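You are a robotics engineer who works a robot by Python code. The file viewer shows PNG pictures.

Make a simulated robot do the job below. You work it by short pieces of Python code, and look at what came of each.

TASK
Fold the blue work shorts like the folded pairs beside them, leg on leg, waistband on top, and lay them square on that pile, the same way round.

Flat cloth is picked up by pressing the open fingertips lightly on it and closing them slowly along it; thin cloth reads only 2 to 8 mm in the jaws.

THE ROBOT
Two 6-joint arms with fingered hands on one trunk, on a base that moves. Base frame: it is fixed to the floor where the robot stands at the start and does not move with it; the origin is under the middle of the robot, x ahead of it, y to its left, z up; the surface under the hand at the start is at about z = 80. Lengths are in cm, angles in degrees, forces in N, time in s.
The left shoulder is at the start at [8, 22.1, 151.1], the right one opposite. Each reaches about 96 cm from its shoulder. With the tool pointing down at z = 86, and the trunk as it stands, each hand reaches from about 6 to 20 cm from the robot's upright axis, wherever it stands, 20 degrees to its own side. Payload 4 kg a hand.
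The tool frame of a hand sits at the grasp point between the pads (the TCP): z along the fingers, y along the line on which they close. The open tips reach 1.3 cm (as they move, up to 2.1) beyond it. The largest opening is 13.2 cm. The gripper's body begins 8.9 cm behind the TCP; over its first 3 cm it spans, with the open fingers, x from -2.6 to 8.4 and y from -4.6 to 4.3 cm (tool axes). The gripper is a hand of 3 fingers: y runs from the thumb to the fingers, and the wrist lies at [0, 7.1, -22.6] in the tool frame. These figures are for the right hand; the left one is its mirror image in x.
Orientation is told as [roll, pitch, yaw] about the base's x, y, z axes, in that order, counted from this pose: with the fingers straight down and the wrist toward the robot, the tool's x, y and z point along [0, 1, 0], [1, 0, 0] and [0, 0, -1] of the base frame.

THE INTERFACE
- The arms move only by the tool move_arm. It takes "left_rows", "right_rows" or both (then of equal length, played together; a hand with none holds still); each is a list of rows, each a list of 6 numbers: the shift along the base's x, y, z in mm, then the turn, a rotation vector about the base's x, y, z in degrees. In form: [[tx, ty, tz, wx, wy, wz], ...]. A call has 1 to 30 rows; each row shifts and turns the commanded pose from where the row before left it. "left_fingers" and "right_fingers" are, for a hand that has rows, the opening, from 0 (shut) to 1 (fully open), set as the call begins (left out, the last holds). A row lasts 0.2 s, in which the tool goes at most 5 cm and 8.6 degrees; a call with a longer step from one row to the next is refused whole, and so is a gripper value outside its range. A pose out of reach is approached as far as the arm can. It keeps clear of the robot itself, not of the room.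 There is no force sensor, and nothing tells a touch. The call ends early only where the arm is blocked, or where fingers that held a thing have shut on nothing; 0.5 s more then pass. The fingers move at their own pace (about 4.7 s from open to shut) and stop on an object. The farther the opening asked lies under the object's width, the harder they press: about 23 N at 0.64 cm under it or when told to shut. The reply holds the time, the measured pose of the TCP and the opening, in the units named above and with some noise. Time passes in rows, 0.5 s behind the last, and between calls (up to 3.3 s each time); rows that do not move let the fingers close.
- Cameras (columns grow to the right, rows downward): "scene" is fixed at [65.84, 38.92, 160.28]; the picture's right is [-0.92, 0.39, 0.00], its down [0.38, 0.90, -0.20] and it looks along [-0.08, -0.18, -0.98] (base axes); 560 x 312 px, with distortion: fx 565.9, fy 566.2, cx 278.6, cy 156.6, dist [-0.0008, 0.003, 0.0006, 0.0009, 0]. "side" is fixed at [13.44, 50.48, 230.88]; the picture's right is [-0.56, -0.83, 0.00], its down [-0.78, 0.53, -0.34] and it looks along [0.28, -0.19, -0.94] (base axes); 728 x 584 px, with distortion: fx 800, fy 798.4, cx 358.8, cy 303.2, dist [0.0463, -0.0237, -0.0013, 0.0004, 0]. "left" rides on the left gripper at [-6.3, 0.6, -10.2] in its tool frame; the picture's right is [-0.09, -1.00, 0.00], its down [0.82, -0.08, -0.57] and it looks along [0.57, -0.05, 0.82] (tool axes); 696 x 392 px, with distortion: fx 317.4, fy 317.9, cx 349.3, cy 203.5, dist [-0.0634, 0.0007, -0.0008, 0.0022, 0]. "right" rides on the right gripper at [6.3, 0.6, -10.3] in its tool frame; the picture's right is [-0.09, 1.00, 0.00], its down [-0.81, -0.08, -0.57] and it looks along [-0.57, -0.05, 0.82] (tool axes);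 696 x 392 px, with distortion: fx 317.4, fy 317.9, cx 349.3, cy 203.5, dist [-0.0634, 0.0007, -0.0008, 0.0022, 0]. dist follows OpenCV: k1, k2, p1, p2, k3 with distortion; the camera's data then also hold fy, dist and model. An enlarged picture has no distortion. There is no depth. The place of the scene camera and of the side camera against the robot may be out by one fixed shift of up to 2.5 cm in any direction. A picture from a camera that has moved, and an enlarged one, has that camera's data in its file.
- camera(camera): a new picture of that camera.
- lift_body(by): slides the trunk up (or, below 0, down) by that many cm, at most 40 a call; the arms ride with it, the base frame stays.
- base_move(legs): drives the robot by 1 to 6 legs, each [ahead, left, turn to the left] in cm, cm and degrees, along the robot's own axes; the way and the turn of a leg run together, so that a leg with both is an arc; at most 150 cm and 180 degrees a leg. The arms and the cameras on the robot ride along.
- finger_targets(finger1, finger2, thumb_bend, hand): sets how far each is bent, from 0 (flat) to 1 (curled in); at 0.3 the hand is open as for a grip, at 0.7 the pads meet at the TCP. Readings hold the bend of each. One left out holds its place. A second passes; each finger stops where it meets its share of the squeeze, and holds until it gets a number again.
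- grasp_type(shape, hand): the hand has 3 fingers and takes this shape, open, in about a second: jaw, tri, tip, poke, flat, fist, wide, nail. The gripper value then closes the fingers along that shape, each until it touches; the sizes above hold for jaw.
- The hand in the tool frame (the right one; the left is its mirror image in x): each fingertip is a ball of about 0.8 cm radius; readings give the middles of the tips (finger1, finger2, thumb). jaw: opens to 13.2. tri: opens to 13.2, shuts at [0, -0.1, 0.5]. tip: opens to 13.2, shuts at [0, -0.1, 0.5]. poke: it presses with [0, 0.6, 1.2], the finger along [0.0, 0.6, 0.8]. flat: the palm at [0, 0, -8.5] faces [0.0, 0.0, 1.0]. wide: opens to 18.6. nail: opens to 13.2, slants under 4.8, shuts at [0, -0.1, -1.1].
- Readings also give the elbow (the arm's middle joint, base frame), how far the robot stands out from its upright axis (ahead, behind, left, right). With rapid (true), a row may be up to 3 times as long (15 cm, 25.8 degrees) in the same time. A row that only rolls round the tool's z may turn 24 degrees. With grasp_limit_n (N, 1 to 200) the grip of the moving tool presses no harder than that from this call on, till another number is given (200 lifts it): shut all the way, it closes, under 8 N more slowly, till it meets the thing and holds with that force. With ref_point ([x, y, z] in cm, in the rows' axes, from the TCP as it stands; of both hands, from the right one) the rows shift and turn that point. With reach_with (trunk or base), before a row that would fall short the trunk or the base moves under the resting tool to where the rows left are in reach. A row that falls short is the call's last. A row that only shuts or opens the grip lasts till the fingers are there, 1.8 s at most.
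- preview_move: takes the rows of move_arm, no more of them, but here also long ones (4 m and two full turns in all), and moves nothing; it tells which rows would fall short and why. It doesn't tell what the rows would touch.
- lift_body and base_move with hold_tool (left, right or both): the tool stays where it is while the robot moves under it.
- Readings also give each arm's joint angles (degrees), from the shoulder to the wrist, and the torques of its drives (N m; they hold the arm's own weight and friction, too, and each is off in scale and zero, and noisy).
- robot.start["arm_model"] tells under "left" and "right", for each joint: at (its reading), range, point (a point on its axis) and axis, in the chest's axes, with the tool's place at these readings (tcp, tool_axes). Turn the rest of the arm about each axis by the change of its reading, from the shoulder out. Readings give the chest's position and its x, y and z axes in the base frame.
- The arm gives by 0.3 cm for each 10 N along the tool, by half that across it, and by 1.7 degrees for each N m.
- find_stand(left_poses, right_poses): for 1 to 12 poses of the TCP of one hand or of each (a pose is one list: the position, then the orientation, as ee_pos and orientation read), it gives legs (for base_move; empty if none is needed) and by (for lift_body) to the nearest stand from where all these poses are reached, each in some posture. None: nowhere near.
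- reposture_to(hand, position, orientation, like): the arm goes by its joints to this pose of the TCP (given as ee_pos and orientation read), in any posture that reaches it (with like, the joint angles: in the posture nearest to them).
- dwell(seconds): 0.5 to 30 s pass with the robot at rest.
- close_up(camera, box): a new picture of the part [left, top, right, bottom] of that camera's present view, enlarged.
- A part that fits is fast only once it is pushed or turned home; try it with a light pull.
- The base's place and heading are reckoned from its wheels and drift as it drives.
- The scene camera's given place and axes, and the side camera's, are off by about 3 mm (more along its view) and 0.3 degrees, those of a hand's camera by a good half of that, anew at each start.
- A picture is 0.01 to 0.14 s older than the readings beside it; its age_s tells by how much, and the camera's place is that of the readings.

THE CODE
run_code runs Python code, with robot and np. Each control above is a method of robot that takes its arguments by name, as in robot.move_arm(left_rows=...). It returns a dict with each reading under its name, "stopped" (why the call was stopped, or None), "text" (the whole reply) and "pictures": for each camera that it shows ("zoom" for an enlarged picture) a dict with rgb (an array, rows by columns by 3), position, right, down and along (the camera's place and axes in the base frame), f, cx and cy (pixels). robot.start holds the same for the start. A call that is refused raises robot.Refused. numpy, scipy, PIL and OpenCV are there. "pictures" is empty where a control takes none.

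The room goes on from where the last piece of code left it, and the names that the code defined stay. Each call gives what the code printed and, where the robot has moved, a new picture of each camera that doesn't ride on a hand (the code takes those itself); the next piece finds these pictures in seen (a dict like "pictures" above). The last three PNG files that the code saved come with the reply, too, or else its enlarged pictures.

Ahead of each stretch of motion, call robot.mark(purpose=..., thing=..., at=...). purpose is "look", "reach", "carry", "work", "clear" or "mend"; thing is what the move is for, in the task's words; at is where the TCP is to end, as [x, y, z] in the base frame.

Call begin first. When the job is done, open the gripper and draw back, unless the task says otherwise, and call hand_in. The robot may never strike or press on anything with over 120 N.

Request:
begin()

```text
The code runs in /workdir/runs/start0.
time_s: 0.0
left_ee_pos: [72.85, 22.19, 99.99]
left_orientation: [0.0, -28.6, 0.0]
left_width: 13.19
left_shape: jaw
left_bend: [0.3, 0.3, 0.3]
left_fingertips: [[-1.24, 7.37, 0.51], [1.22, 7.4, 0.48], [0.04, -7.55, 0.42]]
left_joint angles: [0.0, 36.6, 0.0, 60.0, 0.0, -107.8, -0.1]
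left_joint torques: [-0.49, 29.57, 0.14, 5.54, 0.06, -0.19, 0.37]
left_elbow: [33.41, 22.1, 123.3]
right_ee_pos: [57.35, 11.68, 99.86]
right_orientation: [-0.1, 0.1, 0.0]
right_width: 13.19
right_shape: jaw
right_bend: [0.3, 0.3, 0.3]
right_fingertips: [[1.19, 7.35, 0.53], [-1.1, 7.38, 0.46], [0.04, -7.57, 0.42]]
right_joint angles: [-31.0, 52.4, 0.0, 29.5, 21.5, -115.8, 34.5]
right_joint torques: [-1.55, 25.8, -0.17, 7.75, 0.42, -0.25, -0.09]
right_elbow: [35.4, -5.6, 131.3]
trunk travel left (down, up): [-76.4, 7.6]
robot x, y, heading: [0.06, -0.14, -0.1]
stands out: [81.0, 29.0, 29.0, 32.0]
chest position: [0.54, 0.15, 151.12]
chest axes: [[1.0, 0.0, -0.0036], [0.0, 1.0, -0.001], [0.0036, 0.001, 1.0]]
at 0 s; pictures: scene, side
```

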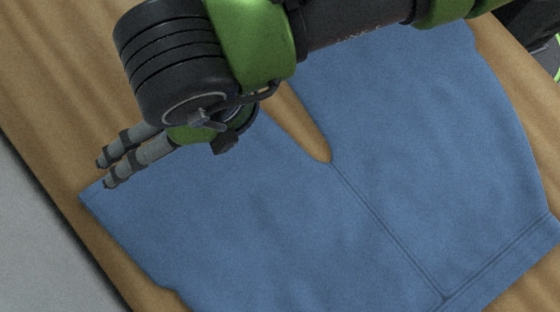

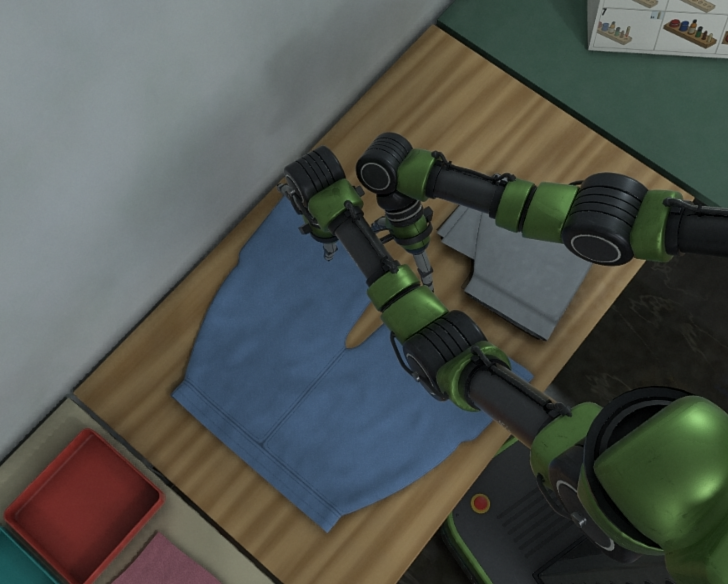

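```python
import numpy as np, cv2
from PIL import Image
print(robot.start.keys())
print(robot.start['arm_model'])
P={}
for c in ['scene','side','left','right']:
    r=robot.camera(camera=c)
    P[c]=r['pictures'][c]
    print(c,{k:v for k,v in P[c].items() if k!='rgb'})
Image.fromarray(P['left']['rgb']).save('l.png')
Image.fromarray(P['right']['rgb']).save('r.png')
z=robot.close_up(camera='side',box=[400,170,640,370])
Image.fromarray(z['pictures']['zoom']['rgb']).save('z.png')
print({k:v for k,v in z['pictures']['zoom'].items() if k!='rgb'})
```

```text
dict_keys(['stopped', 'text', 'time_s', 'left_ee_pos', 'left_orientation', 'left_width', 'left_shape', 'left_bend', 'left_fingertips', 'left_joint angles', 'left_joint torques', 'left_elbow', 'right_ee_pos', 'right_orientation', 'right_width', 'right_shape', 'right_bend', 'right_fingertips', 'right_joint angles', 'right_joint torques', 'right_elbow', 'trunk travel left (down, up)', 'robot x, y, heading', 'stands out', 'chest position', 'chest axes', 'pictures', 'arm_model'])
{'left': {'at': [0.01, 36.61, 0.0, 60.02, -0.03, -107.82, -0.07], 'range': [[-107.0, 107.0], [-66.0, 124.0], [0.0, 0.0], [2.0, 147.0], [-164.0, 164.0], [-115.0, 115.0], [-172.0, 172.0]], 'point': [[7.42, 21.92, 10.42], [7.46, 21.93, 0.06], [14.2, 21.94, -8.94], [32.96, 21.96, -27.68], [44.28, 21.97, -30.15], [67.37, 21.97, -27.39], [66.04, 21.98, -34.26]], 'axis': [[-0.0036, -0.001, 1.0], [0.0002, -1.0, -0.001], [0.0, 0.0, 0.0], [0.0002, -1.0, -0.001], [-0.9929, 0.0, -0.1189], [0.0002, -1.0, -0.0015], [0.1906, -0.0015, 0.9817]], 'slides': [False, False, False, False, False, False, False], 'tcp': [72.13, 21.99, -50.54], 'tool_axes': [[0.001, 1.0, 0.0013], [0.8745, -0.0015, 0.485], [0.485, 0.0006, -0.8745]]}, 'right': {'at': [-31.02, 52.39, 0.0, 29.5,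 21.5, -115.82, 34.53], 'range': [[-107.0, 107.0], [-66.0, 124.0], [0.0, 0.0], [2.0, 147.0], [-164.0, 164.0], [-115.0, 115.0], [-172.0, 172.0]], 'point': [[7.42, -22.24, 10.38], [7.46, -22.23, 0.02], [15.12, -17.63, -6.81], [34.97, -5.71, -19.74], [43.82, -0.4, -25.01], [63.56, 11.47, -28.21], [59.09, 11.47, -33.6]], 'axis': [[0.0036, 0.001, -1.0], [0.5153, -0.857, 0.001], [0.0, 0.0, 0.0], [0.5153, -0.857, 0.001], [0.8489, 0.5103, -0.1375], [0.4364, -0.8237, -0.3621], [-0.638, 0.0005, -0.77]], 'slides': [False, False, False, False, False, False, False], 'tcp': [56.63, 11.48, -50.81], 'tool_axes': [[0.0001, 1.0, 0.0006], [1.0, -0.0001, 0.0062], [0.0062, 0.0006, -1.0]]}}
scene {'position': array([ 65.84,  38.92, 160.28]), 'right': array([-0.9224,  0.3864,  0.    ]), 'down': array([ 0.3786,  0.9037, -0.1999]), 'along': array([-0.0772, -0.1844, -0.9798]), 'f': 565.9, 'cx': 278.6, 'cy': 156.6, 'fy': 566.2, 'dist': array([-0.0008,  0.003 ,  0.0006,  0.0009,  0.    ]), 'model': 'radial', 'age_s': 0.072}
side {'position': array([ 13.44,  50.48, 230.88]), 'right': array([-0.5623, -0.8269,  0.    ]), 'down': array([-0.7773,  0.5286, -0.3412]), 'along': array([ 0.2821, -0.1918, -0.94  ]), 'f': 800.0, 'cx': 358.8, 'cy': 303.2, 'fy': 798.4, 'dist': array([ 0.0463, -0.0237, -0.0013,  0.0004,  0.    ]), 'model': 'radial', 'age_s': 0.064}
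left {'position': array([ 68.52,  15.97, 109.27]), 'right': array([-0.8749, -0.0935, -0.4752]), 'down': array([-0.3407,  0.8161,  0.4667]), 'along': array([ 0.3442,  0.5703, -0.7459]), 'f': 317.4, 'cx': 349.3, 'cy': 203.5, 'fy': 317.9, 'dist': array([-0.0634,  0.0007, -0.0008,  0.0022,  0.    ]), 'model': 'radial', 'age_s': 0.045}
right {'position': array([ 57.96,  17.93, 110.26]), 'right': array([ 0.9957, -0.0924, -0.002 ]), 'down': array([-0.0742, -0.8124,  0.5783]), 'along': array([-0.0551, -0.5757, -0.8158]), 'f': 317.4, 'cx': 349.3, 'cy': 203.5, 'fy': 317.9, 'dist': array([-0.0634,  0.0007, -0.0008,  0.0022,  0.    ]), 'model': 'radial', 'age_s': 0.042}
{'position': array([ 13.44,  50.48, 230.88]), 'right': array([-0.5623, -0.8269,  0.    ]), 'down': array([-0.7773,  0.5286, -0.3412]), 'along': array([ 0.2821, -0.1918, -0.94  ]), 'f': 2323.5, 'cx': -101.9, 'cy': 386.7, 'age_s': 0.064}
at 0 s; pictures: l.png, r.png, z.png
```

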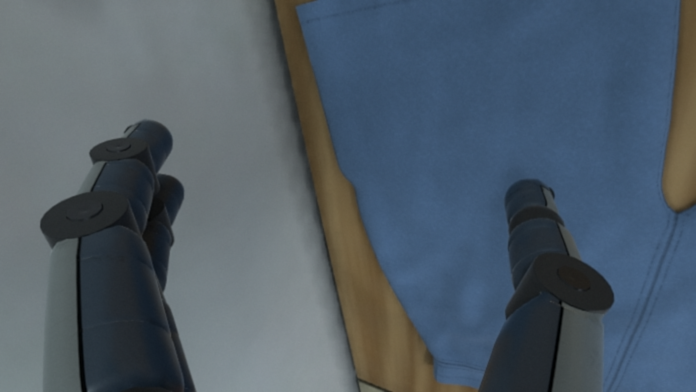

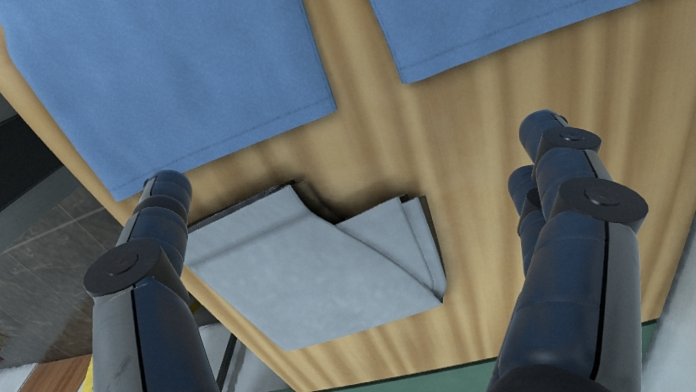

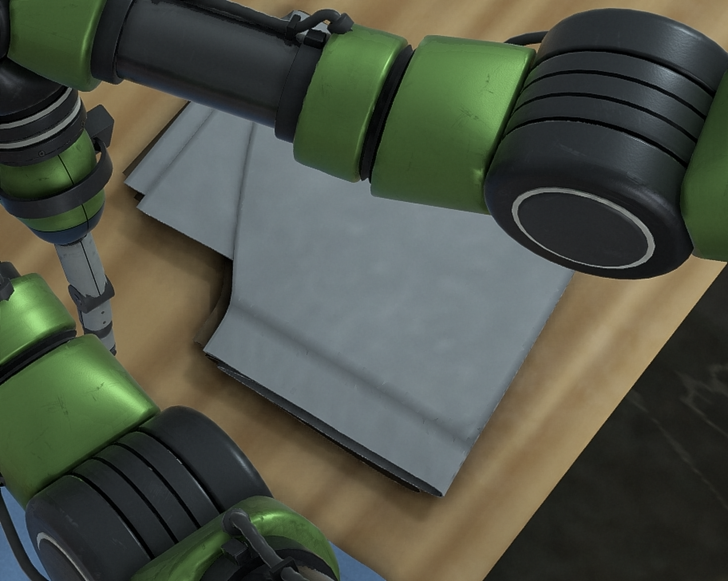

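```python
def proj(p,X):
    X=np.asarray(X,float); d=X-p['position']
    x=d@p['right']; y=d@p['down']; z=d@p['along']
    x=x/z; y=y/z
    if 'dist' in p and p['dist'] is not None:
        k1,k2,p1,p2,k3=p['dist']; r2=x*x+y*y
        s=1+k1*r2+k2*r2*r2+k3*r2**3
        x,y=x*s+2*p1*x*y+p2*(r2+2*x*x), y*s+p1*(r2+2*y*y)+2*p2*x*y
        bad=(r2>3.5)
    else: bad=False
    u=p['f']*x+p['cx']; v=p.get('fy',p['f'])*y+p['cy']
    u=np.where((z<=0)|bad,-1e4,u)
    return np.stack([u,v],-1)
def ray(p,u,v):
    K=np.array([[p['f'],0,p['cx']],[0,p.get('fy',p['f']),p['cy']],[0,0,1]])
    d=np.array(p['dist'],float) if 'dist' in p else np.zeros(5)
    x,y=cv2.undistortPointsIter(np.array([[[u,v]]],float),K,d,None,None,(3,100,1e-9))[0,0]
    r=p['right']*x+p['down']*y+p['along']
    return r/np.linalg.norm(r)
def bp(p,u,v,z=80):
    r=ray(p,u,v); return p['position']+r*(z-p['position'][2])/r[2]
def tri(obs):
    A=np.zeros((3,3));b=np.zeros(3)
    for p,u,v in obs:
        r=ray(p,u,v);M=np.eye(3)-np.outer(r,r);A+=M;b+=M@p['position']
    X=np.linalg.solve(A,b)
    return X,[float(np.linalg.norm(np.cross(X-p['position'],ray(p,u,v)))) for p,u,v in obs]
def top(p,xr=(20,100),yr=(-45,85),z=80,s=8,grid=10,gain=1.0):
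    xs=xr[1]-np.arange(int((xr[1]-xr[0])*s))/s; ys=yr[1]-np.arange(int((yr[1]-yr[0])*s))/s
    Y,X=np.meshgrid(ys,xs)
    uv=proj(p,np.stack([X,Y,np.full_like(X,z)],-1)).astype(np.float32)
    im=cv2.remap(p['rgb'],uv[...,0],uv[...,1],cv2.INTER_CUBIC)
    im=np.clip(im.astype(float)*gain,0,255).astype(np.uint8)
    if grid:
        ov=im.copy()
        for x in range(int(np.ceil(xr[0]/grid)*grid),int(xr[1])+1,grid):
            r=int(round((xr[1]-x)*s)); cv2.line(ov,(0,r),(im.shape[1],r),(255,255,0),1)
        for y in range(int(np.ceil(yr[0]/grid)*grid),int(yr[1])+1,grid):
            c=int(round((yr[1]-y)*s)); cv2.line(ov,(c,0),(c,im.shape[0]),(255,255,0),1)
        im=cv2.addWeighted(ov,0.3,im,0.7,0)
        for x in range(int(np.ceil(xr[0]/grid)*grid),int(xr[1])+1,grid):
            r=int(round((xr[1]-x)*s)); cv2.putText(im,str(x),(2,r-2),0,0.4,(255,255,0),1)
        for y in range(int(np.ceil(yr[0]/grid)*grid),int(yr[1])+1,grid):
            c=int(round((yr[1]-y)*s)); cv2.putText(im,str(y),(c+2,12),0,0.4,(255,255,0),1)
    return im
def sv(im,n): Image.fromarray(im).save(n)
sv(top(P['side'],gain=1.3),'a.png'); sv(top(P['right'],gain=1.1),'b.png')
z=robot.close_up(camera='right',box=[170,150,470,370]); Zr=z['pictures']['zoom']
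sv(Zr['rgb'],'c.png')
```

```text
at 0 s; pictures: a.png, b.png, c.png
```

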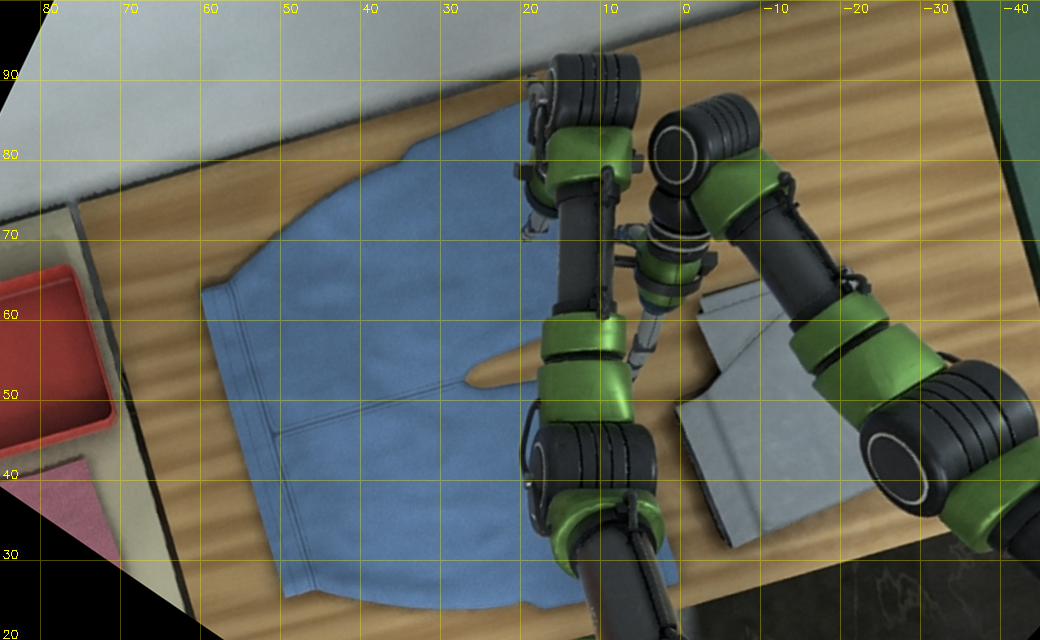

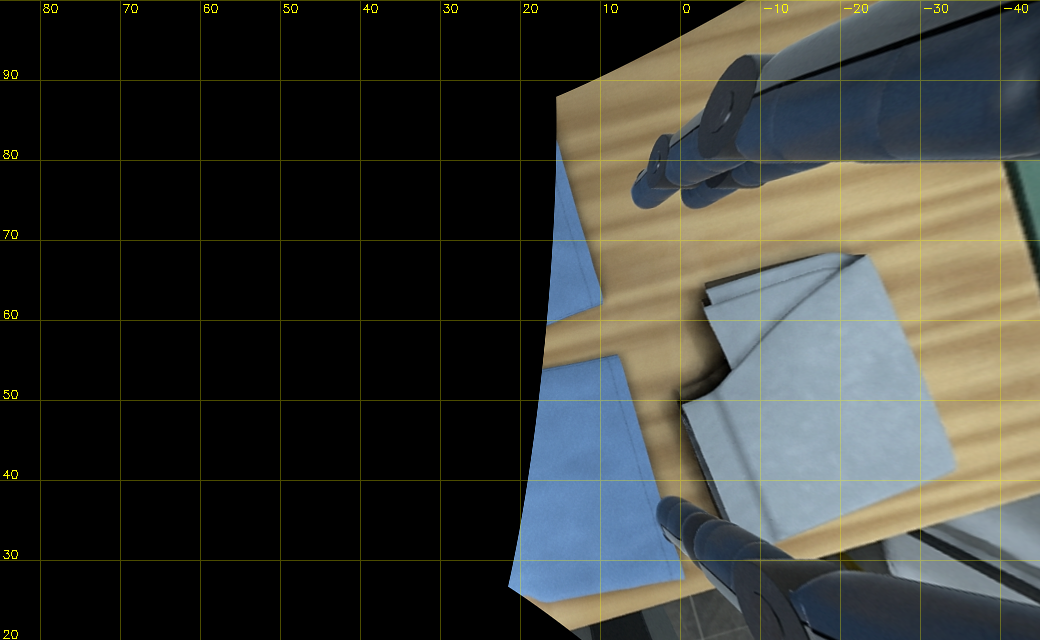

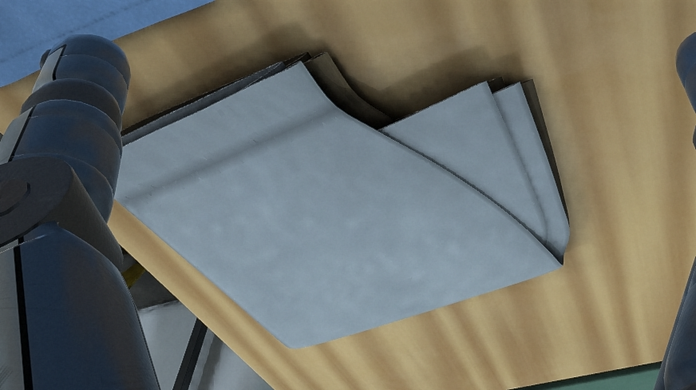

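```python
def zoom(cam,box,name=None,gain=1.0):
    z=robot.close_up(camera=cam,box=box)['pictures']['zoom']
    if name: sv(np.clip(z['rgb'].astype(float)*gain,0,255).astype(np.uint8),name)
    return z
Z1=zoom('side',[150,180,330,420],'a.png',1.3)
Z2=zoom('side',[400,340,728,584],'b.png',1.8)
Z3=zoom('right',[270,160,460,320],'c.png',1.2)
```

```text
at 0 s; pictures: a.png, b.png, c.png
```

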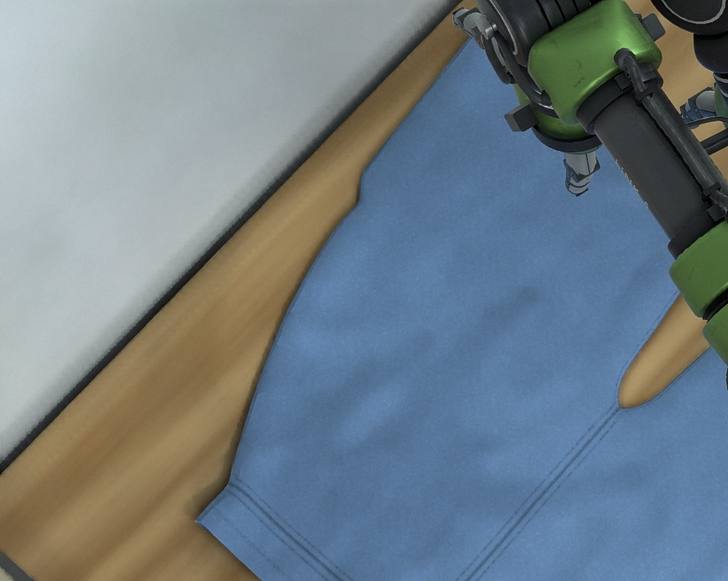

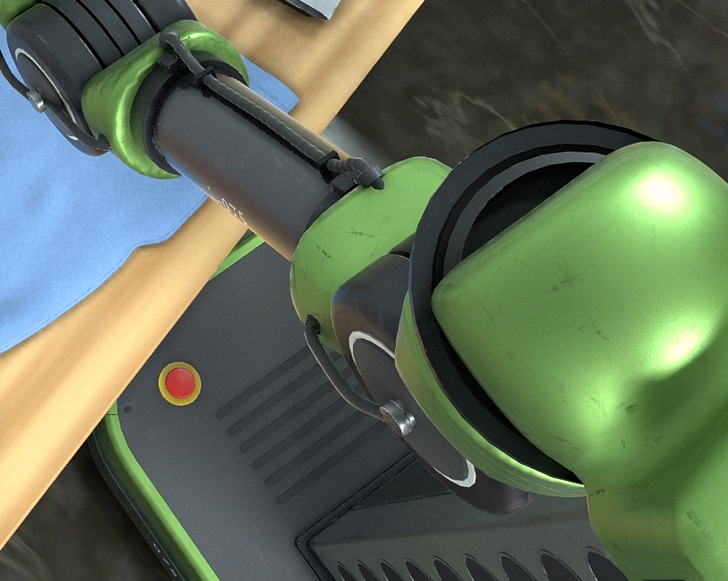

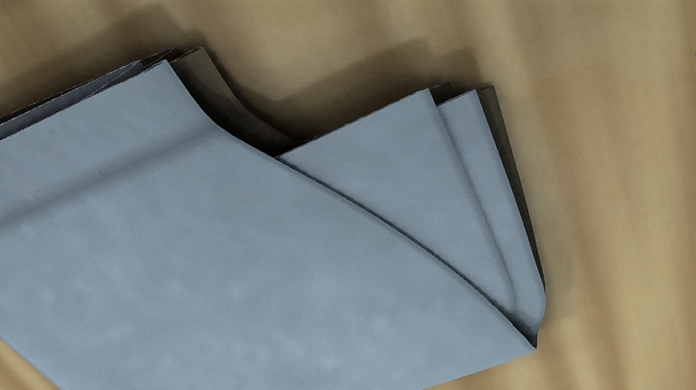

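```python
def zz(cam,c,r=25): 
    p=P[cam]; h,w=p['rgb'].shape[:2]
    a=w/h
    l=max(0,min(w-2*r*a,c[0]-r*a)); t=max(0,min(h-2*r,c[1]-r))
    return zoom(cam,[int(l),int(t),int(l+2*r*a),int(t+2*r)])
# mosaic of crops from native pictures
def crop(p,c,r=20,s=6,gain=1.3):
    M=np.array([[1/s,0,c[0]-r],[0,1/s,c[1]-r]],np.float32)
    im=cv2.warpAffine(p['rgb'],M,(2*r*s,2*r*s),flags=cv2.INTER_CUBIC|cv2.WARP_INVERSE_MAP)
    im=np.clip(im*gain,0,255).astype(np.uint8)
    cv2.drawMarker(im,(r*s,r*s),(255,0,0),cv2.MARKER_CROSS,12,1)
    return im
def mosaic(L,n=5,**k):
    ims=[]
    for name,p,c in L:
        im=crop(p,c,**k); cv2.putText(im,name,(3,14),0,0.5,(255,255,0),1); ims.append(im)
    while len(ims)%n: ims.append(np.zeros_like(ims[0]))
    return np.vstack([np.hstack(ims[i:i+n]) for i in range(0,len(ims),n)])
L=[('side crotch',P['side'],(345,347)),('scene crotch',P['scene'],(331,163)),('left crotch',P['left'],(676,211)),
('side nhem',P['side'],(534,373)),('right nhem',P['right'],(116,201)),
('scene fhem',P['scene'],(79,195)),('left fhem',P['left'],(296,7)),('side fwaist',P['side'],(172,394)),('left fwaist',P['left'],(436,382)),('side nwaist',P['side'],(329,532)),
('side junc',P['side'],(263,444)),('scene junc',P['scene'],(445,297)),('right nin',P['right'],(336,111)),('right fin',P['right'],(403,83)),
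('side pw',P['side'],(464,291)),('right pw',P['right'],(290,185)),('side ph1',P['side'],(441,242)),('right ph1',P['right'],(399,197)),('side ph2',P['side'],(437,234)),('right ph2',P['right'],(417,197))]
sv(mosaic(L),'a.png')
```

```text
at 0 s; pictures: a.png
```

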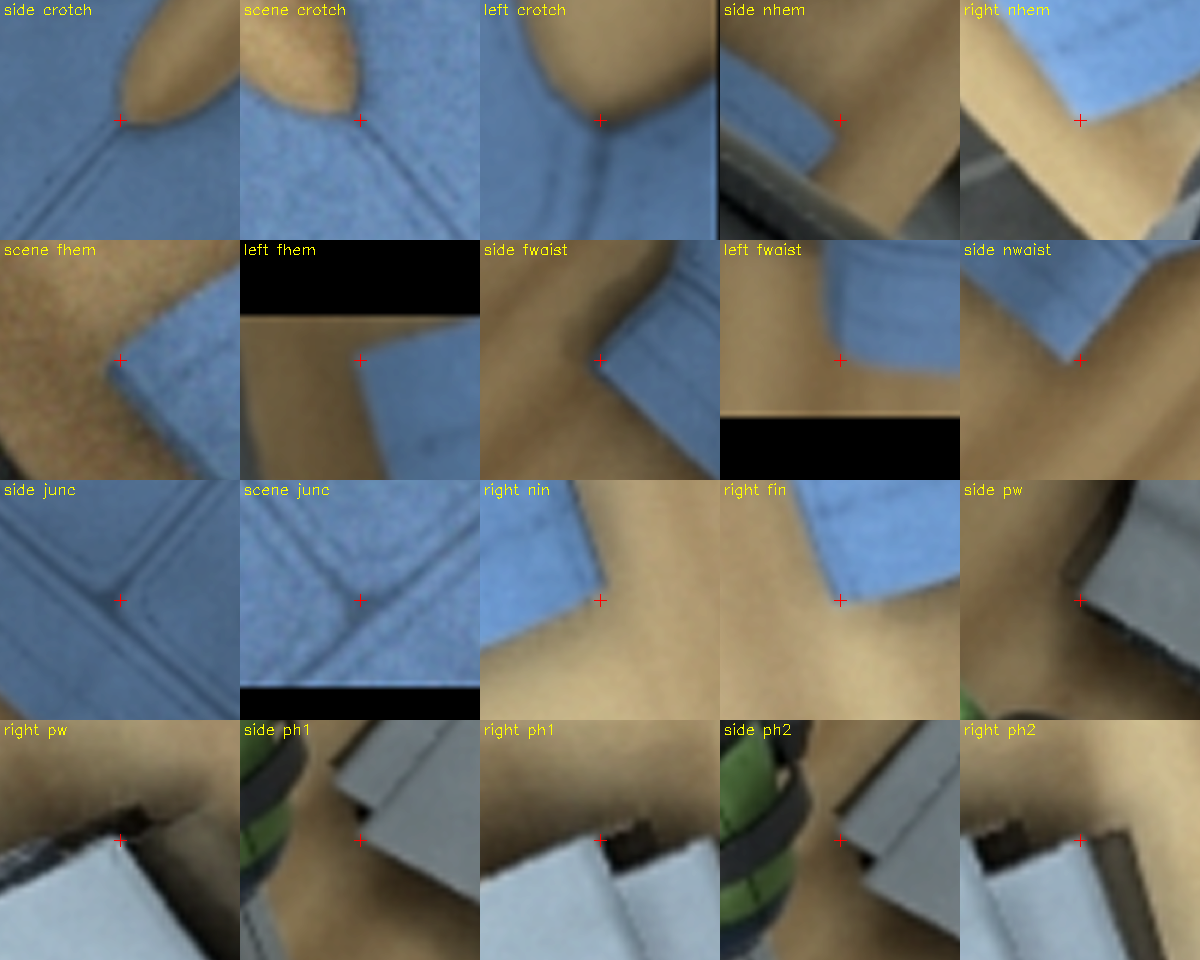

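```python
ang=np.radians(15.3)
U=np.array([np.cos(ang),np.sin(ang),0]);V=np.array([-np.sin(ang),np.cos(ang),0])
def uv(X): X=np.asarray(X); return np.round([X@U,X@V,X[2]],2)
def xy(u,v,z): return u*U+v*V+np.array([0,0,z])
obs={'crotch':{'side':(345.3,347.2),'scene':(329.7,161.8),'left':(676,211.5)},
'nhem':{'side':(534.3,375.5),'right':(116.5,202)},
'fhem':{'scene':(78,196),'left':(295.5,6)},
'fwaist':{'side':(171.5,395),'left':(436,382)},
'junc':{'side':(261,444.3),'scene':(445,298.5)},
'pw':{'side':(464.5,291.5),'right':(289,184)},
'ph1':{'side':(441.5,241.7),'right':(398,196)},
'ph2':{'side':(437,234),'right':(417,196.3)}}
for k,o in obs.items():
    X,e=tri([(P[c],*q) for c,q in o.items()])
    print(k,X.round(2),uv(X),np.round(e,2),{c:bp(P[c],*q,80.4).round(1)[:2].tolist() for c,q in o.items()})
print('nwaist',uv(bp(P['side'],327.5,533,80.4)),'nin',uv(bp(P['right'],337,110,80.4)),'fin',uv(bp(P['right'],403,84,80.4)))
for q in [(437,24),(73,396),(660,183),(396,584),(541,390)]:
    print('table',q,uv(bp(P['side'],*q,80)))
```

```text
crotch [53.01 27.3  79.18] [58.34 12.34 79.18] [0.41 0.15 0.53] {'side': [52.5, 27.1], 'scene': [53.1, 27.4], 'left': [54.0, 27.2]}
nhem [27.36 -0.49 79.64] [26.26 -7.69 79.64] [0.34 0.34] {'side': [27.2, 0.1], 'right': [28.1, -0.4]}
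fhem [87.79 18.23 82.74] [89.49 -5.58 82.74] [0.6 0.6] {'scene': [88.1, 18.1], 'left': [90.0, 17.9]}
fwaist [63.51 60.14 82.32] [77.12 41.25 82.32] [0.86 0.86] {'side': [63.3, 60.0], 'left': [63.9, 64.0]}
junc [45.86 51.   79.24] [57.69 37.09 79.24] [0.15 0.15] {'side': [45.6, 50.8], 'scene': [46.2, 51.0]}
pw [49.15  0.1  79.59] [ 47.43 -12.87  79.59] [0.46 0.46] {'side': [48.7, 0.8], 'right': [49.5, 0.1]}
ph1 [61.01 -2.47 79.85] [ 58.19 -18.48  79.85] [0.71 0.71] {'side': [60.2, -1.9], 'right': [61.5, -2.6]}
ph2 [63.02 -2.63 80.03] [ 60.09 -19.16  80.03] [0.8 0.8] {'side': [62.1, -2.1], 'right': [63.7, -2.8]}
nwaist [37.3  40.96 80.4 ] nin [55.88 -7.11 80.4 ] fin [62.45 -6.96 80.4 ]
table (437, 24) [ 92.32 -59.67  80.  ]
table (73, 396) [91.15 53.47 80.  ]
table (660, 183) [ 31.1  -58.15  80.  ]
table (396, 584) [22.38 39.59 80.  ]
table (541, 390) [23.59 -5.71 80.  ]
at 0 s; pictures: none, as the robot has not moved
```

```python
from scipy.spatial.transform import Rotation as Rot
R0=np.array([[0,1,0],[1,0,0],[0,0,-1]],float).T
def ori2R(o): return Rot.from_euler('xyz',o,degrees=True).as_matrix()@R0
def R2ori(R): return Rot.from_matrix(R@R0.T).as_euler('xyz',degrees=True)
def tips(r,h):
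    R=ori2R(r[h+'_orientation']); return np.array(r[h+'_ee_pos'])+np.array(r[h+'_fingertips'])@R.T
S=robot.start
def overlay(p,pts,rad=0.8,gain=1.4):
    im=np.clip(p['rgb']*gain,0,255).astype(np.uint8).copy()
    for X in pts:
        q=proj(p,X); d=(X-p['position'])@p['along']
        if q[0]>-1e3: cv2.circle(im,(int(round(q[0]*16)),int(round(q[1]*16))),int(16*rad*p['f']/d),(255,0,0),1,cv2.LINE_AA,4)
    return im
T=np.vstack([tips(S,'left'),tips(S,'right')]); print(T.round(2))
za=zoom('scene',[60,110,210,200]); sv(overlay(za,T),'a.png')
zb=zoom('side',[265,160,455,310]); sv(overlay(zb,T),'b.png')
sv(np.vstack([overlay(P['left'],T),overlay(P['right'],T)]),'c.png')
print(za['f'],zb['f'],za['rgb'].shape)
```

```text
[[ 79.56  20.95 103.07]
 [ 79.58  23.41 103.11]
 [ 66.42  22.23  96.01]
 [ 64.7   12.87  99.32]
 [ 64.73  10.58  99.39]
 [ 49.78  11.72  99.45]]
1959.9 3067.7 (312, 560, 3)
at 0 s; pictures: a.png, b.png, c.png
```

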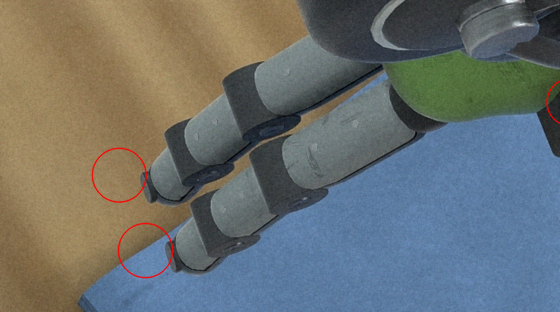

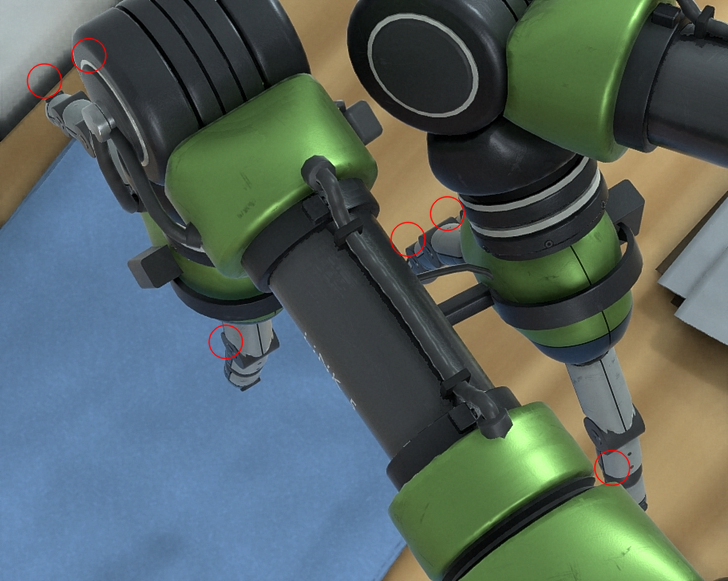

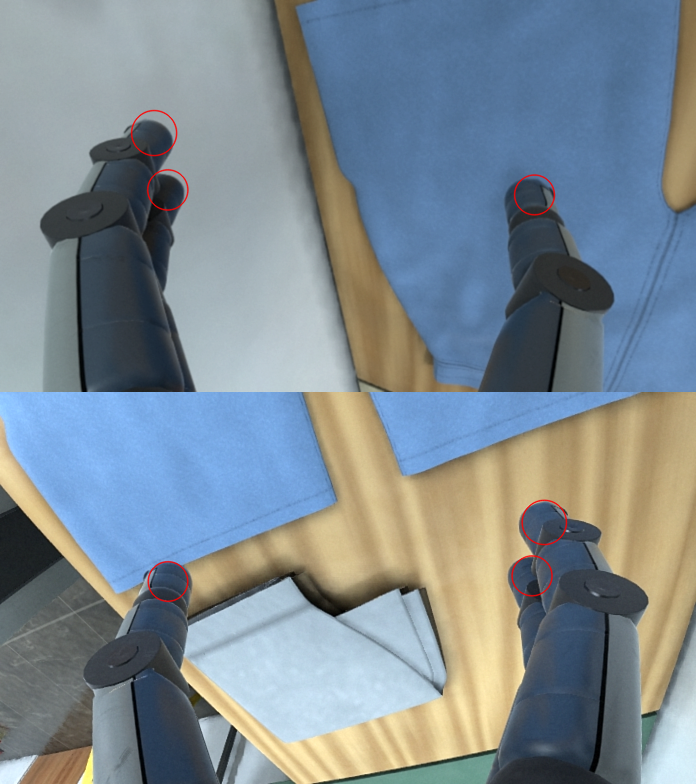

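```python
from scipy.optimize import least_squares
def adj(p,sh,rv):
    q=dict(p); R=Rot.from_rotvec(np.radians(rv)).as_matrix()
    q['position']=p['position']+sh
    for k in ['right','down','along']: q[k]=R@p[k]
    return q
tipobs=[('scene',za,T[0],(169,181)),('scene',za,T[1],(195,253)),('side',zb,T[1],(63,110)),('side',zb,T[2],(243,373)),('side',zb,T[5],(630,496))]
names=list(obs)
cams=['scene','side','left','right']
def unpack(x):
    sh=x[:3]; d={}
    for i,c in enumerate(cams):
        d[c]=((sh if i<2 else 0)+x[3+6*i:6+6*i],x[6+6*i:9+6*i])
    return d,x[27],x[28:].reshape(-1,3)
def res(x):
    d,zc,X=unpack(x); r=[]
    for i,c in enumerate(cams):
        s=0.3 if i<2 else 0.17
        r+=list(x[3+6*i:9+6*i]/s)
    r+=list(x[:3]/2)
    for c,p,Xt,q in tipobs: r+=list((proj(adj(p,*d[c]),Xt)-q)/5)
    for n,Xn in zip(names,X):
        for c,q in obs[n].items(): r+=list((proj(adj(P[c],*d[c]),Xn)-q)/(1.0 if c in('side','scene') else 1.5))
        if n[0]!='p': r.append((Xn[2]-zc)/0.15)
    return np.array(r)
x0=np.r_[np.zeros(27),80,np.array([tri([(P[c],*q) for c,q in obs[n].items()])[0] for n in names]).ravel()]
f=least_squares(res,x0,loss='soft_l1')
CAL,zc,X=unpack(f.x); print(f.x[:3],zc,{c:(a.round(2),b.round(2)) for c,(a,b) in CAL.items()})
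cov=np.linalg.inv(f.jac.T@f.jac); print('sd z',cov[27,27]**.5)
for n,Xn in zip(names,X): print(n,Xn.round(2),uv(Xn),{c:(proj(adj(P[c],*CAL[c]),Xn)-q).round(1).tolist() for c,q in obs[n].items()})
for c,p,Xt,q in tipobs: print((proj(adj(p,*CAL[c]),Xt)-q).round(1))
```

```text
[ 1.07378429 -0.32256593  1.18447747] 81.02654385238246 {'scene': (array([ 1.05, -0.38,  1.27]), array([ 0.07, -0.01,  0.01])), 'side': (array([ 1.12, -0.28,  1.12]), array([ 0.1 , -0.07,  0.14])), 'left': (array([-0.1 , -0.03, -0.04]), array([-0.1 ,  0.07, -0.06])), 'right': (array([ 0.01, -0.01,  0.02]), array([-0.01, -0.  , -0.  ]))}
sd z 0.3034128023822713
crotch [54.08 27.01 80.92] [59.29 11.79 80.92] {'side': [0.2, -0.6], 'scene': [-0.4, -0.0], 'left': [0.3, 1.3]}
nhem [ 2.868e+01 -4.000e-02  8.102e+01] [27.65 -7.61 81.02] {'side': [0.0, -0.1], 'right': [-0.2, -0.0]}
fhem [89.31 17.75 81.05] [90.83 -6.45 81.05] {'scene': [0.0, 0.3], 'left': [0.3, -0.4]}
fwaist [64.59 60.22 81.16] [78.19 41.04 81.16] {'side': [-0.2, 0.7], 'left': [0.1, -9.5]}
junc [47.06 50.82 81.  ] [58.8 36.6 81. ] {'side': [0.2, -0.6], 'scene': [0.4, 0.2]}
pw [50.    1.05 82.05] [ 48.51 -12.18  82.05] {'side': [-0.0, 0.0], 'right': [0.0, 0.0]}
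ph1 [61.4  -1.57 81.99] [ 58.81 -17.72  81.99] {'side': [0.0, 0.3], 'right': [0.3, 0.2]}
ph2 [63.46 -1.95 81.73] [ 60.7  -18.63  81.73] {'side': [-0.0, -0.0], 'right': [-0.0, -0.0]}
[ 0.  -2.6]
[ 0.1 -0.8]
[0.2 1.9]
[ 0.  -1.9]
[-2.2  2.3]
at 0 s; pictures: none, as the robot has not moved
```

```python
def cal(p,c): return adj(p,*CAL[c]) if c in('side','scene') else p
def topuv(p,ur=(15,100),vr=(-55,55),z=80.8,s=9,grid=10,gain=1.2):
    us=ur[1]-np.arange(int((ur[1]-ur[0])*s))/s; vs=vr[1]-np.arange(int((vr[1]-vr[0])*s))/s
    Vv,Uu=np.meshgrid(vs,us)
    X=Uu[...,None]*U+Vv[...,None]*V+np.array([0,0,z])
    q=proj(p,X).astype(np.float32)
    im=cv2.remap(p['rgb'],q[...,0],q[...,1],cv2.INTER_CUBIC)
    im=np.clip(im.astype(float)*gain,0,255).astype(np.uint8)
    if grid:
        ov=im.copy()
        gu=range(int(np.ceil(ur[0]/grid)*grid),int(ur[1])+1,grid); gv=range(int(np.ceil(vr[0]/grid)*grid),int(vr[1])+1,grid)
        for x in gu:
            r=int(round((ur[1]-x)*s)); cv2.line(ov,(0,r),(im.shape[1],r),(255,255,0),1)
        for y in gv:
            c=int(round((vr[1]-y)*s)); cv2.line(ov,(c,0),(c,im.shape[0]),(255,255,0),1)
        im=cv2.addWeighted(ov,0.3,im,0.7,0)
        for x in gu: cv2.putText(im,str(x),(2,int(round((ur[1]-x)*s))-2),0,0.4,(255,255,0),1)
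        for y in gv: cv2.putText(im,str(y),(int(round((vr[1]-y)*s))+2,12),0,0.4,(255,255,0),1)
    return im
sv(topuv(cal(P['side'],'side'),gain=1.4),'a.png')
a=topuv(P['left']);b=topuv(P['right'],z=80.8)
sv(np.where(a.sum(2,keepdims=True)>0,a,b),'b.png')
sv(np.hstack([topuv(cal(P['side'],'side'),ur=(20,70),vr=(-50,-5),z=82,s=12,grid=5,gain=1.4),topuv(Zr,ur=(20,70),vr=(-50,-5),z=82,s=12,grid=5)]),'c.png')
```

```text
at 0 s; pictures: a.png, b.png, c.png
```

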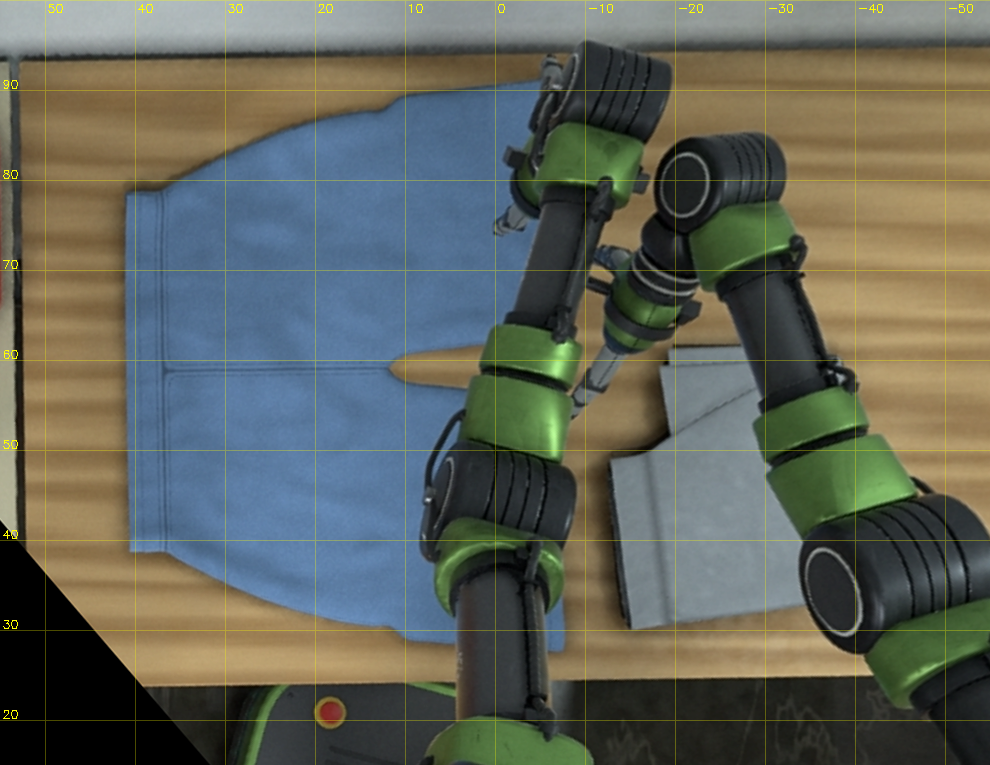

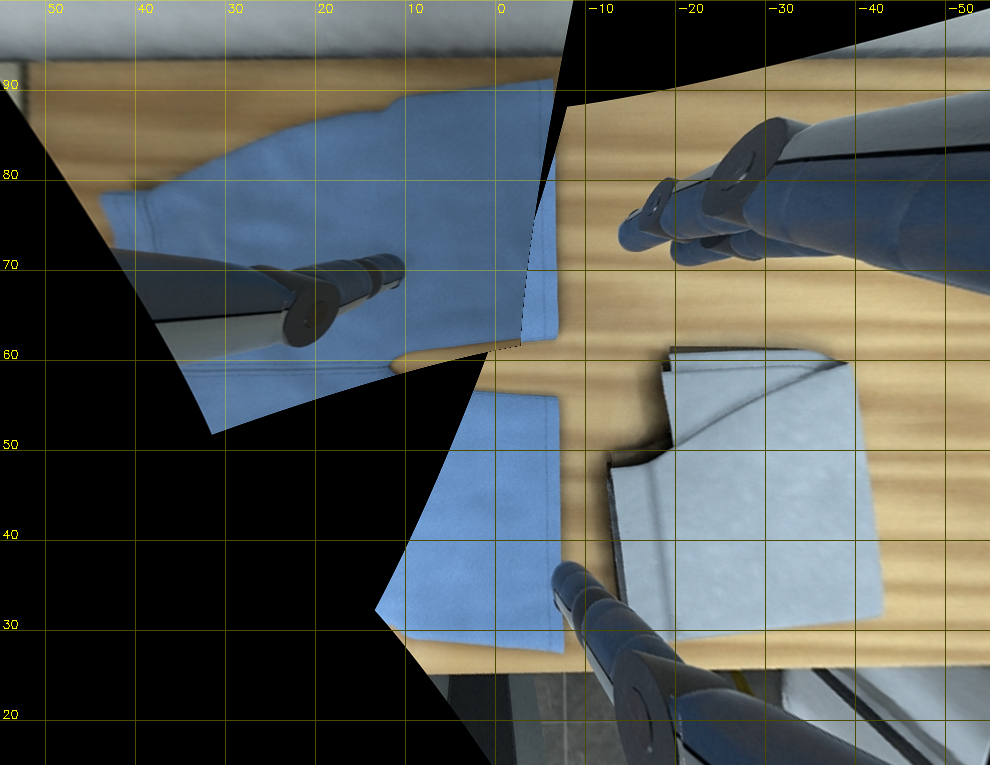

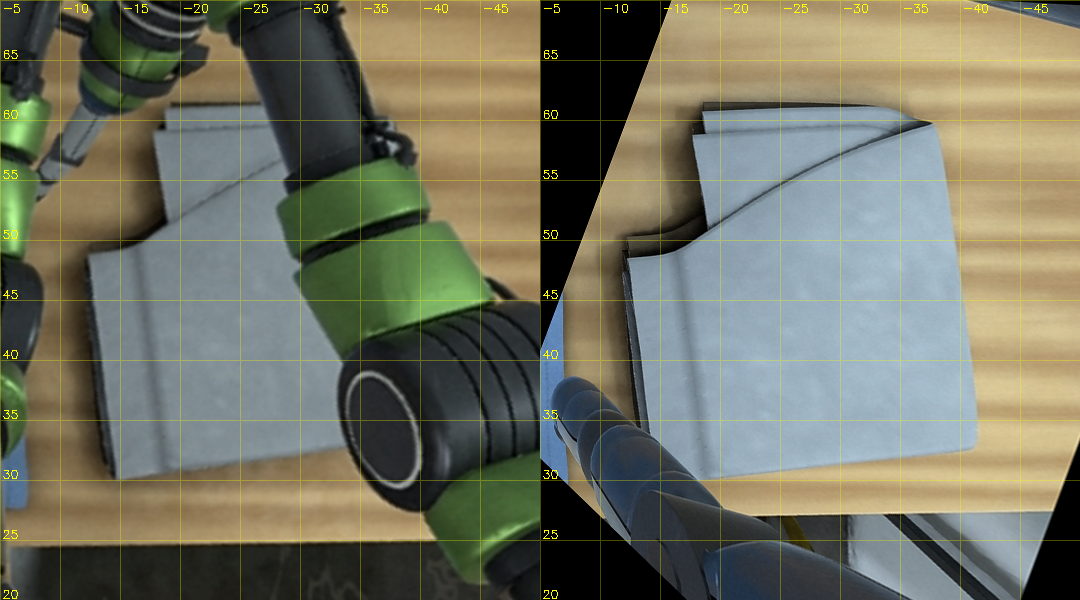

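```python
zoom('left',[380,310,526,392],'a.png',1.5)
zoom('right',[300,50,440,130],'b.png',1.0)
zoom('side',[160,370,360,545],'c.png',1.5)
```

```text
at 0 s; pictures: a.png, b.png, c.png
```

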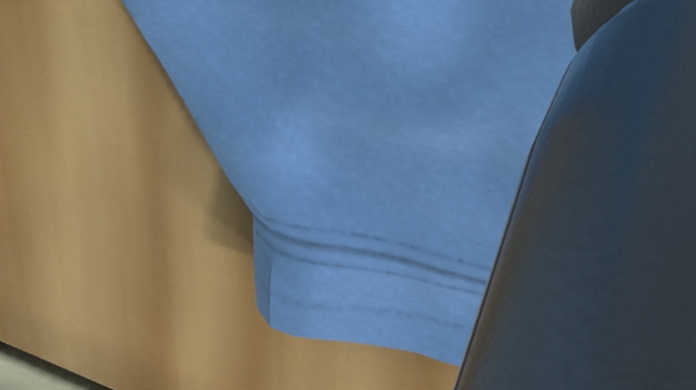

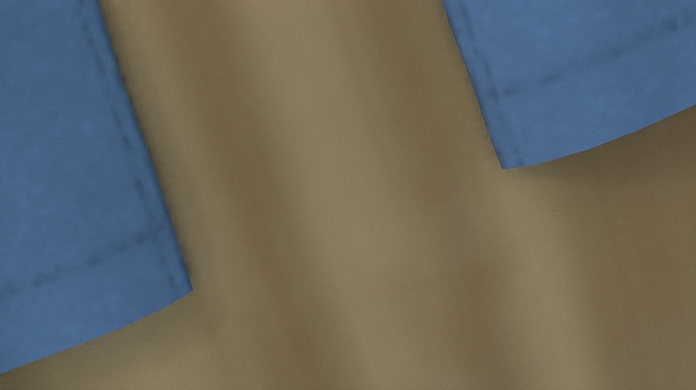

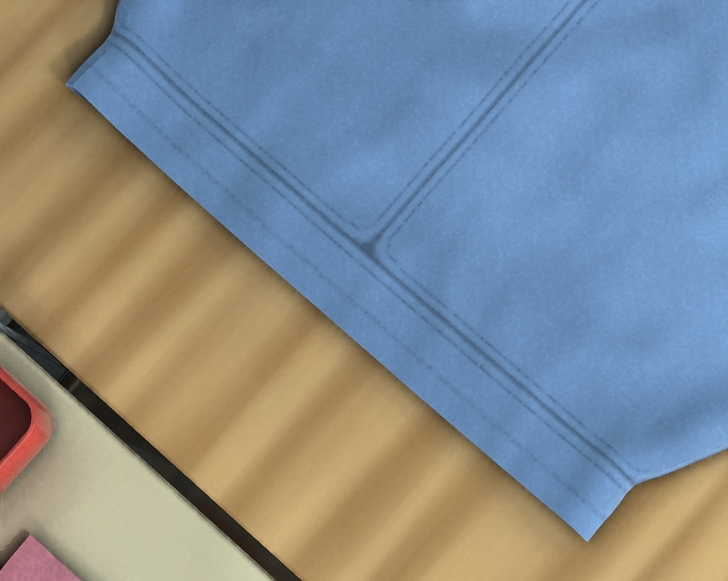

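```python
AM=robot.start['arm_model']
CH0=np.array(S['chest position']); CA0=np.array(S['chest axes']).T
def rodr(a,t):
    K=np.array([[0,-a[2],a[1]],[a[2],0,-a[0]],[-a[1],a[0],0]]); return np.eye(3)+np.sin(t)*K+(1-np.cos(t))*K@K
def fk(h,q,ch=CH0,ca=CA0):
    m=AM[h]; R=np.eye(3); t=np.zeros(3); pts=[];axs=[]
    for i in range(7):
        p=np.array(m['point'][i]); a=np.array(m['axis'][i])
        pts.append(R@p+t); 
        if i==2: axs.append(a); continue
        a=a/np.linalg.norm(a); axs.append(R@a)
        Ri=rodr(a,np.radians(q[i]-m['at'][i]))
        t=R@(p-Ri@p)+t; R=R@Ri
    tcp=R@np.array(m['tcp'])+t; Rt=R@np.array(m['tool_axes']).T
    return ch+ca@tcp, ca@Rt, ch+np.array(pts)@ca.T, np.array(axs)@ca.T
J=[0,1,3,4,5,6]
def ik(h,p,R,q0,ch=CH0,ca=CA0,it=60,lim=True):
    q=np.array(q0,float); rg=np.array(AM[h]['range'])
    for _ in range(it):
        P_,R_,pts,axs=fk(h,q,ch,ca)
        e=np.r_[p-P_,20*Rot.from_matrix(R@R_.T).as_rotvec()]
        if np.linalg.norm(e)<0.01: break
        Jm=np.array([np.r_[np.cross(axs[i],P_-pts[i]),20*axs[i]] for i in J]).T
        dq=np.linalg.solve(Jm.T@Jm+0.5*np.eye(6),Jm.T@e)
        dq*=min(1,0.3/np.abs(dq).max())
        q[J]+=np.degrees(dq)
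        if lim: q=np.clip(q,rg[:,0],rg[:,1])
    return q,np.linalg.norm(e)
def Rz(a): return Rot.from_euler('z',a,degrees=True).as_matrix()
def toolR(yaw,fwd=0,left=0):
    # yaw from table normal; fwd: fingers point away from the robot by this; left: fingers point to the left by this
    return Rot.from_rotvec(U*np.radians(left)).as_matrix()@Rot.from_rotvec(-V*np.radians(fwd)).as_matrix()@Rz(15.3+yaw)@R0
for h in ['left','right']:
    p,R,pts,_=fk(h,S[h+'_joint angles']); print(p.round(2),R2ori(R).round(1),pts.round(1).tolist())
def follow(h,way,q0,ch=CH0,ca=CA0,n=10,show=True):
    q=np.array(q0,float); out=[]
    for a,b in zip(way[:-1],way[1:]):
        worst=0
        for s in np.linspace(0,1,n+1)[1:]:
            w=np.array(a)*(1-s)+np.array(b)*s
            q,e=ik(h,xy(*w[:3]),toolR(*w[3:]),q,ch,ca); worst=max(worst,e)
        pts=fk(h,q,ch,ca)[2]
        if show: print(h,b,q[J].round(0),'err %.1f'%worst,'elbow',uv(pts[3]).round(0),'wrist',uv(pts[5]).round(0))
        out.append(q.copy())
    return out
sL=list(uv(S['left_ee_pos']))+[-15.3,28.6,0]; sR=list(uv(S['right_ee_pos']))+[-15.3,0,0]
print(sL,sR)
for yaw in [180,-180,0]:
    print('yaw',yaw)
    follow('left',[sL,[41,38,90,yaw,0,0],[41,38,82,yaw,0,0],[26,38,88,yaw,30,0],[40,38,100,yaw,0,0],[58,38,85,yaw,-30 if yaw else 20,0]],S['left_joint angles'])
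    follow('right',[sR,[30,-4,90,yaw,0,0],[30,-4,82,yaw,0,0],[15,-4,92,yaw,30,0],[40,-4,112,yaw,0,0],[70,-4,84,yaw,-30 if yaw else 20,0]],S['right_joint angles'])
```

```text
[ 72.48  22.06 100.28] [ -0.  -28.8  -0.1] [[8.0, 22.1, 161.5], [8.0, 22.1, 151.1], [14.7, 22.1, 142.1], [33.4, 22.1, 123.3], [44.7, 22.1, 120.8], [67.8, 22.1, 123.4], [66.5, 22.1, 116.6]]
[ 57.01  11.58 100.1 ] [ 0.  -0.2 -0. ] [[8.0, -22.1, 161.5], [8.0, -22.1, 151.1], [15.6, -17.5, 144.3], [35.4, -5.6, 131.3], [44.3, -0.3, 126.0], [64.0, 11.6, 122.7], [59.5, 11.6, 117.3]]
[np.float64(76.12), np.float64(2.18), np.float64(99.99), -15.3, 28.6, 0] [np.float64(58.4), np.float64(-3.87), np.float64(99.86), -15.3, 0, 0]
yaw 180
left [41, 38, 90, 180, 0, 0] [ 58. -16. 110.  29. -65. 132.] err 0.0 elbow [  9.  15. 114.] wrist [ 34.  38. 113.]
left [41, 38, 82, 180, 0, 0] [ 58. -14.  95.  33. -54. 124.] err 0.0 elbow [ 10.  16. 114.] wrist [ 34.  38. 105.]
left [26, 38, 88, 180, 30, 0] [ 107.  -26.  103.   66. -100.   71.] err 7.7 elbow [ 14.   6. 116.] wrist [ 13.  38. 104.]
left [40, 38, 100, 180, 0, 0] [ 59. -15. 126.  27. -81. 139.] err 3.6 elbow [  9.  15. 114.] wrist [ 33.  38. 123.]
left [58, 38, 85, 180, -30, 0] [ 36.  27.  49.   4. -67. 158.] err 0.0 elbow [ 33.  26. 120.] wrist [ 63.  38. 108.]
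right [30, -4, 90, 180, 0, 0] [ -58.  -15.  109.  -29.  -65. -132.] err 8.3 elbow [ -2. -27. 114.] wrist [ 23.  -4. 113.]
right [30, -4, 82, 180, 0, 0] [ -58.  -13.   94.  -33.  -54. -124.] err 0.0 elbow [ -1. -26. 114.] wrist [ 23.  -4. 105.]
right [15, -4, 92, 180, 30, 0] [-107.  -27.  110.  -68. -100.  -78.] err 6.3 elbow [  2. -37. 116.] wrist [  1.  -4. 108.]
right [40, -4, 112, 180, 0, 0] [ -47.    8.  125.  -20.  -96. -157.] err 0.6 elbow [  9. -19. 114.] wrist [ 33.  -4. 135.]
right [70, -4, 84, 180, -30, 0] [ -30.   50.   19.   -2.  -56. -164.] err 14.3 elbow [ 32. -15. 130.] wrist [ 62.  -7. 115.]
yaw -180
left [41, 38, 90, -180, 0, 0] [  58.  -11.  109.   28.  -69. -172.] err 20.7 elbow [ 11.  17. 114.] wrist [ 36.  40. 115.]
left [41, 38, 82, -180, 0, 0] [  59.   -8.   94.   31.  -58. -172.] err 23.6 elbow [ 12.  18. 113.] wrist [ 37.  41. 107.]
left [26, 38, 88, -180, 30, 0] [ 107.  -12.  101.   68.  -93. -172.] err 38.4 elbow [ 14.  15. 114.] wrist [ 13.  49. 109.]
left [40, 38, 100, -180, 0, 0] [  59.  -11.  125.   26.  -84. -172.] err 37.3 elbow [ 11.  17. 114.] wrist [ 35.  40. 124.]
left [58, 38, 85, -180, -30, 0] [  36.   30.   45.    4.  -66. -172.] err 17.1 elbow [ 34.  27. 121.] wrist [ 64.  38. 108.]
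right [30, -4, 90, -180, 0, 0] [-58.  -9. 108. -28. -69. 172.] err 20.7 elbow [  0. -25. 114.] wrist [ 25.  -2. 115.]
right [30, -4, 82, -180, 0, 0] [-59.  -7.  93. -31. -58. 172.] err 23.6 elbow [  1. -24. 113.] wrist [ 26.  -1. 107.]
right [15, -4, 92, -180, 30, 0] [-107.  -14.  109.  -69.  -95.  172.] err 36.0 elbow [  2. -29. 114.] wrist [  1.   6. 113.]
right [40, -4, 112, -180, 0, 0] [-47.  10. 123. -20. -97. 172.] err 34.0 elbow [ 10. -18. 115.] wrist [ 34.  -4. 135.]
right [70, -4, 84, -180, -30, 0] [-30.  51.  19.  -3. -56. 172.] err 17.1 elbow [ 32. -15. 130.] wrist [ 62.  -7. 115.]
yaw 0
left [41, 38, 90, 0, 0, 0] [  43.    2.   94.  -23. -115.  -38.] err 8.9 elbow [ 18.  22. 114.] wrist [ 48.  38. 113.]
left [41, 38, 82, 0, 0, 0] [  44.    4.   77.  -20. -115.  -32.] err 6.9 elbow [ 19.  22. 114.] wrist [ 48.  38. 105.]
left [26, 38, 88, 0, 30, 0] [ 84. -27. 115.  -9. -92. -69.] err 0.0 elbow [  9.   6. 116.] wrist [ 21.  38. 111.]
left [40, 38, 100, 0, 0, 0] [  42.    3.  113.  -34. -115.  -51.] err 18.1 elbow [ 19.  22. 114.] wrist [ 48.  36. 126.]
left [58, 38, 85, 0, 20, 0] [  39.   16.   68.   -8. -102.  -24.] err 15.7 elbow [ 26.  25. 116.] wrist [ 57.  38. 109.]
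right [30, -4, 90, 0, 0, 0] [ -44.    3.   92.   23. -115.   38.] err 8.7 elbow [  7. -21. 114.] wrist [ 37.  -4. 113.]
right [30, -4, 82, 0, 0, 0] [ -44.    5.   75.   20. -115.   32.] err 6.8 elbow [  8. -20. 114.] wrist [ 37.  -4. 105.]
right [15, -4, 92, 0, 30, 0] [-83. -27. 122.   9. -99.  69.] err 0.0 elbow [ -3. -36. 116.] wrist [ 10.  -4. 115.]
right [40, -4, 112, 0, 0, 0] [ -31.   29.  104.   54. -115.   65.] err 27.2 elbow [ 23. -17. 120.] wrist [ 49. -10. 141.]
right [70, -4, 84, 0, 20, 0] [-31.  48.  21.   5. -85.  15.] err 24.5 elbow [ 31. -15. 129.] wrist [ 60.  -7. 113.]
at 0 s; pictures: none, as the robot has not moved
```

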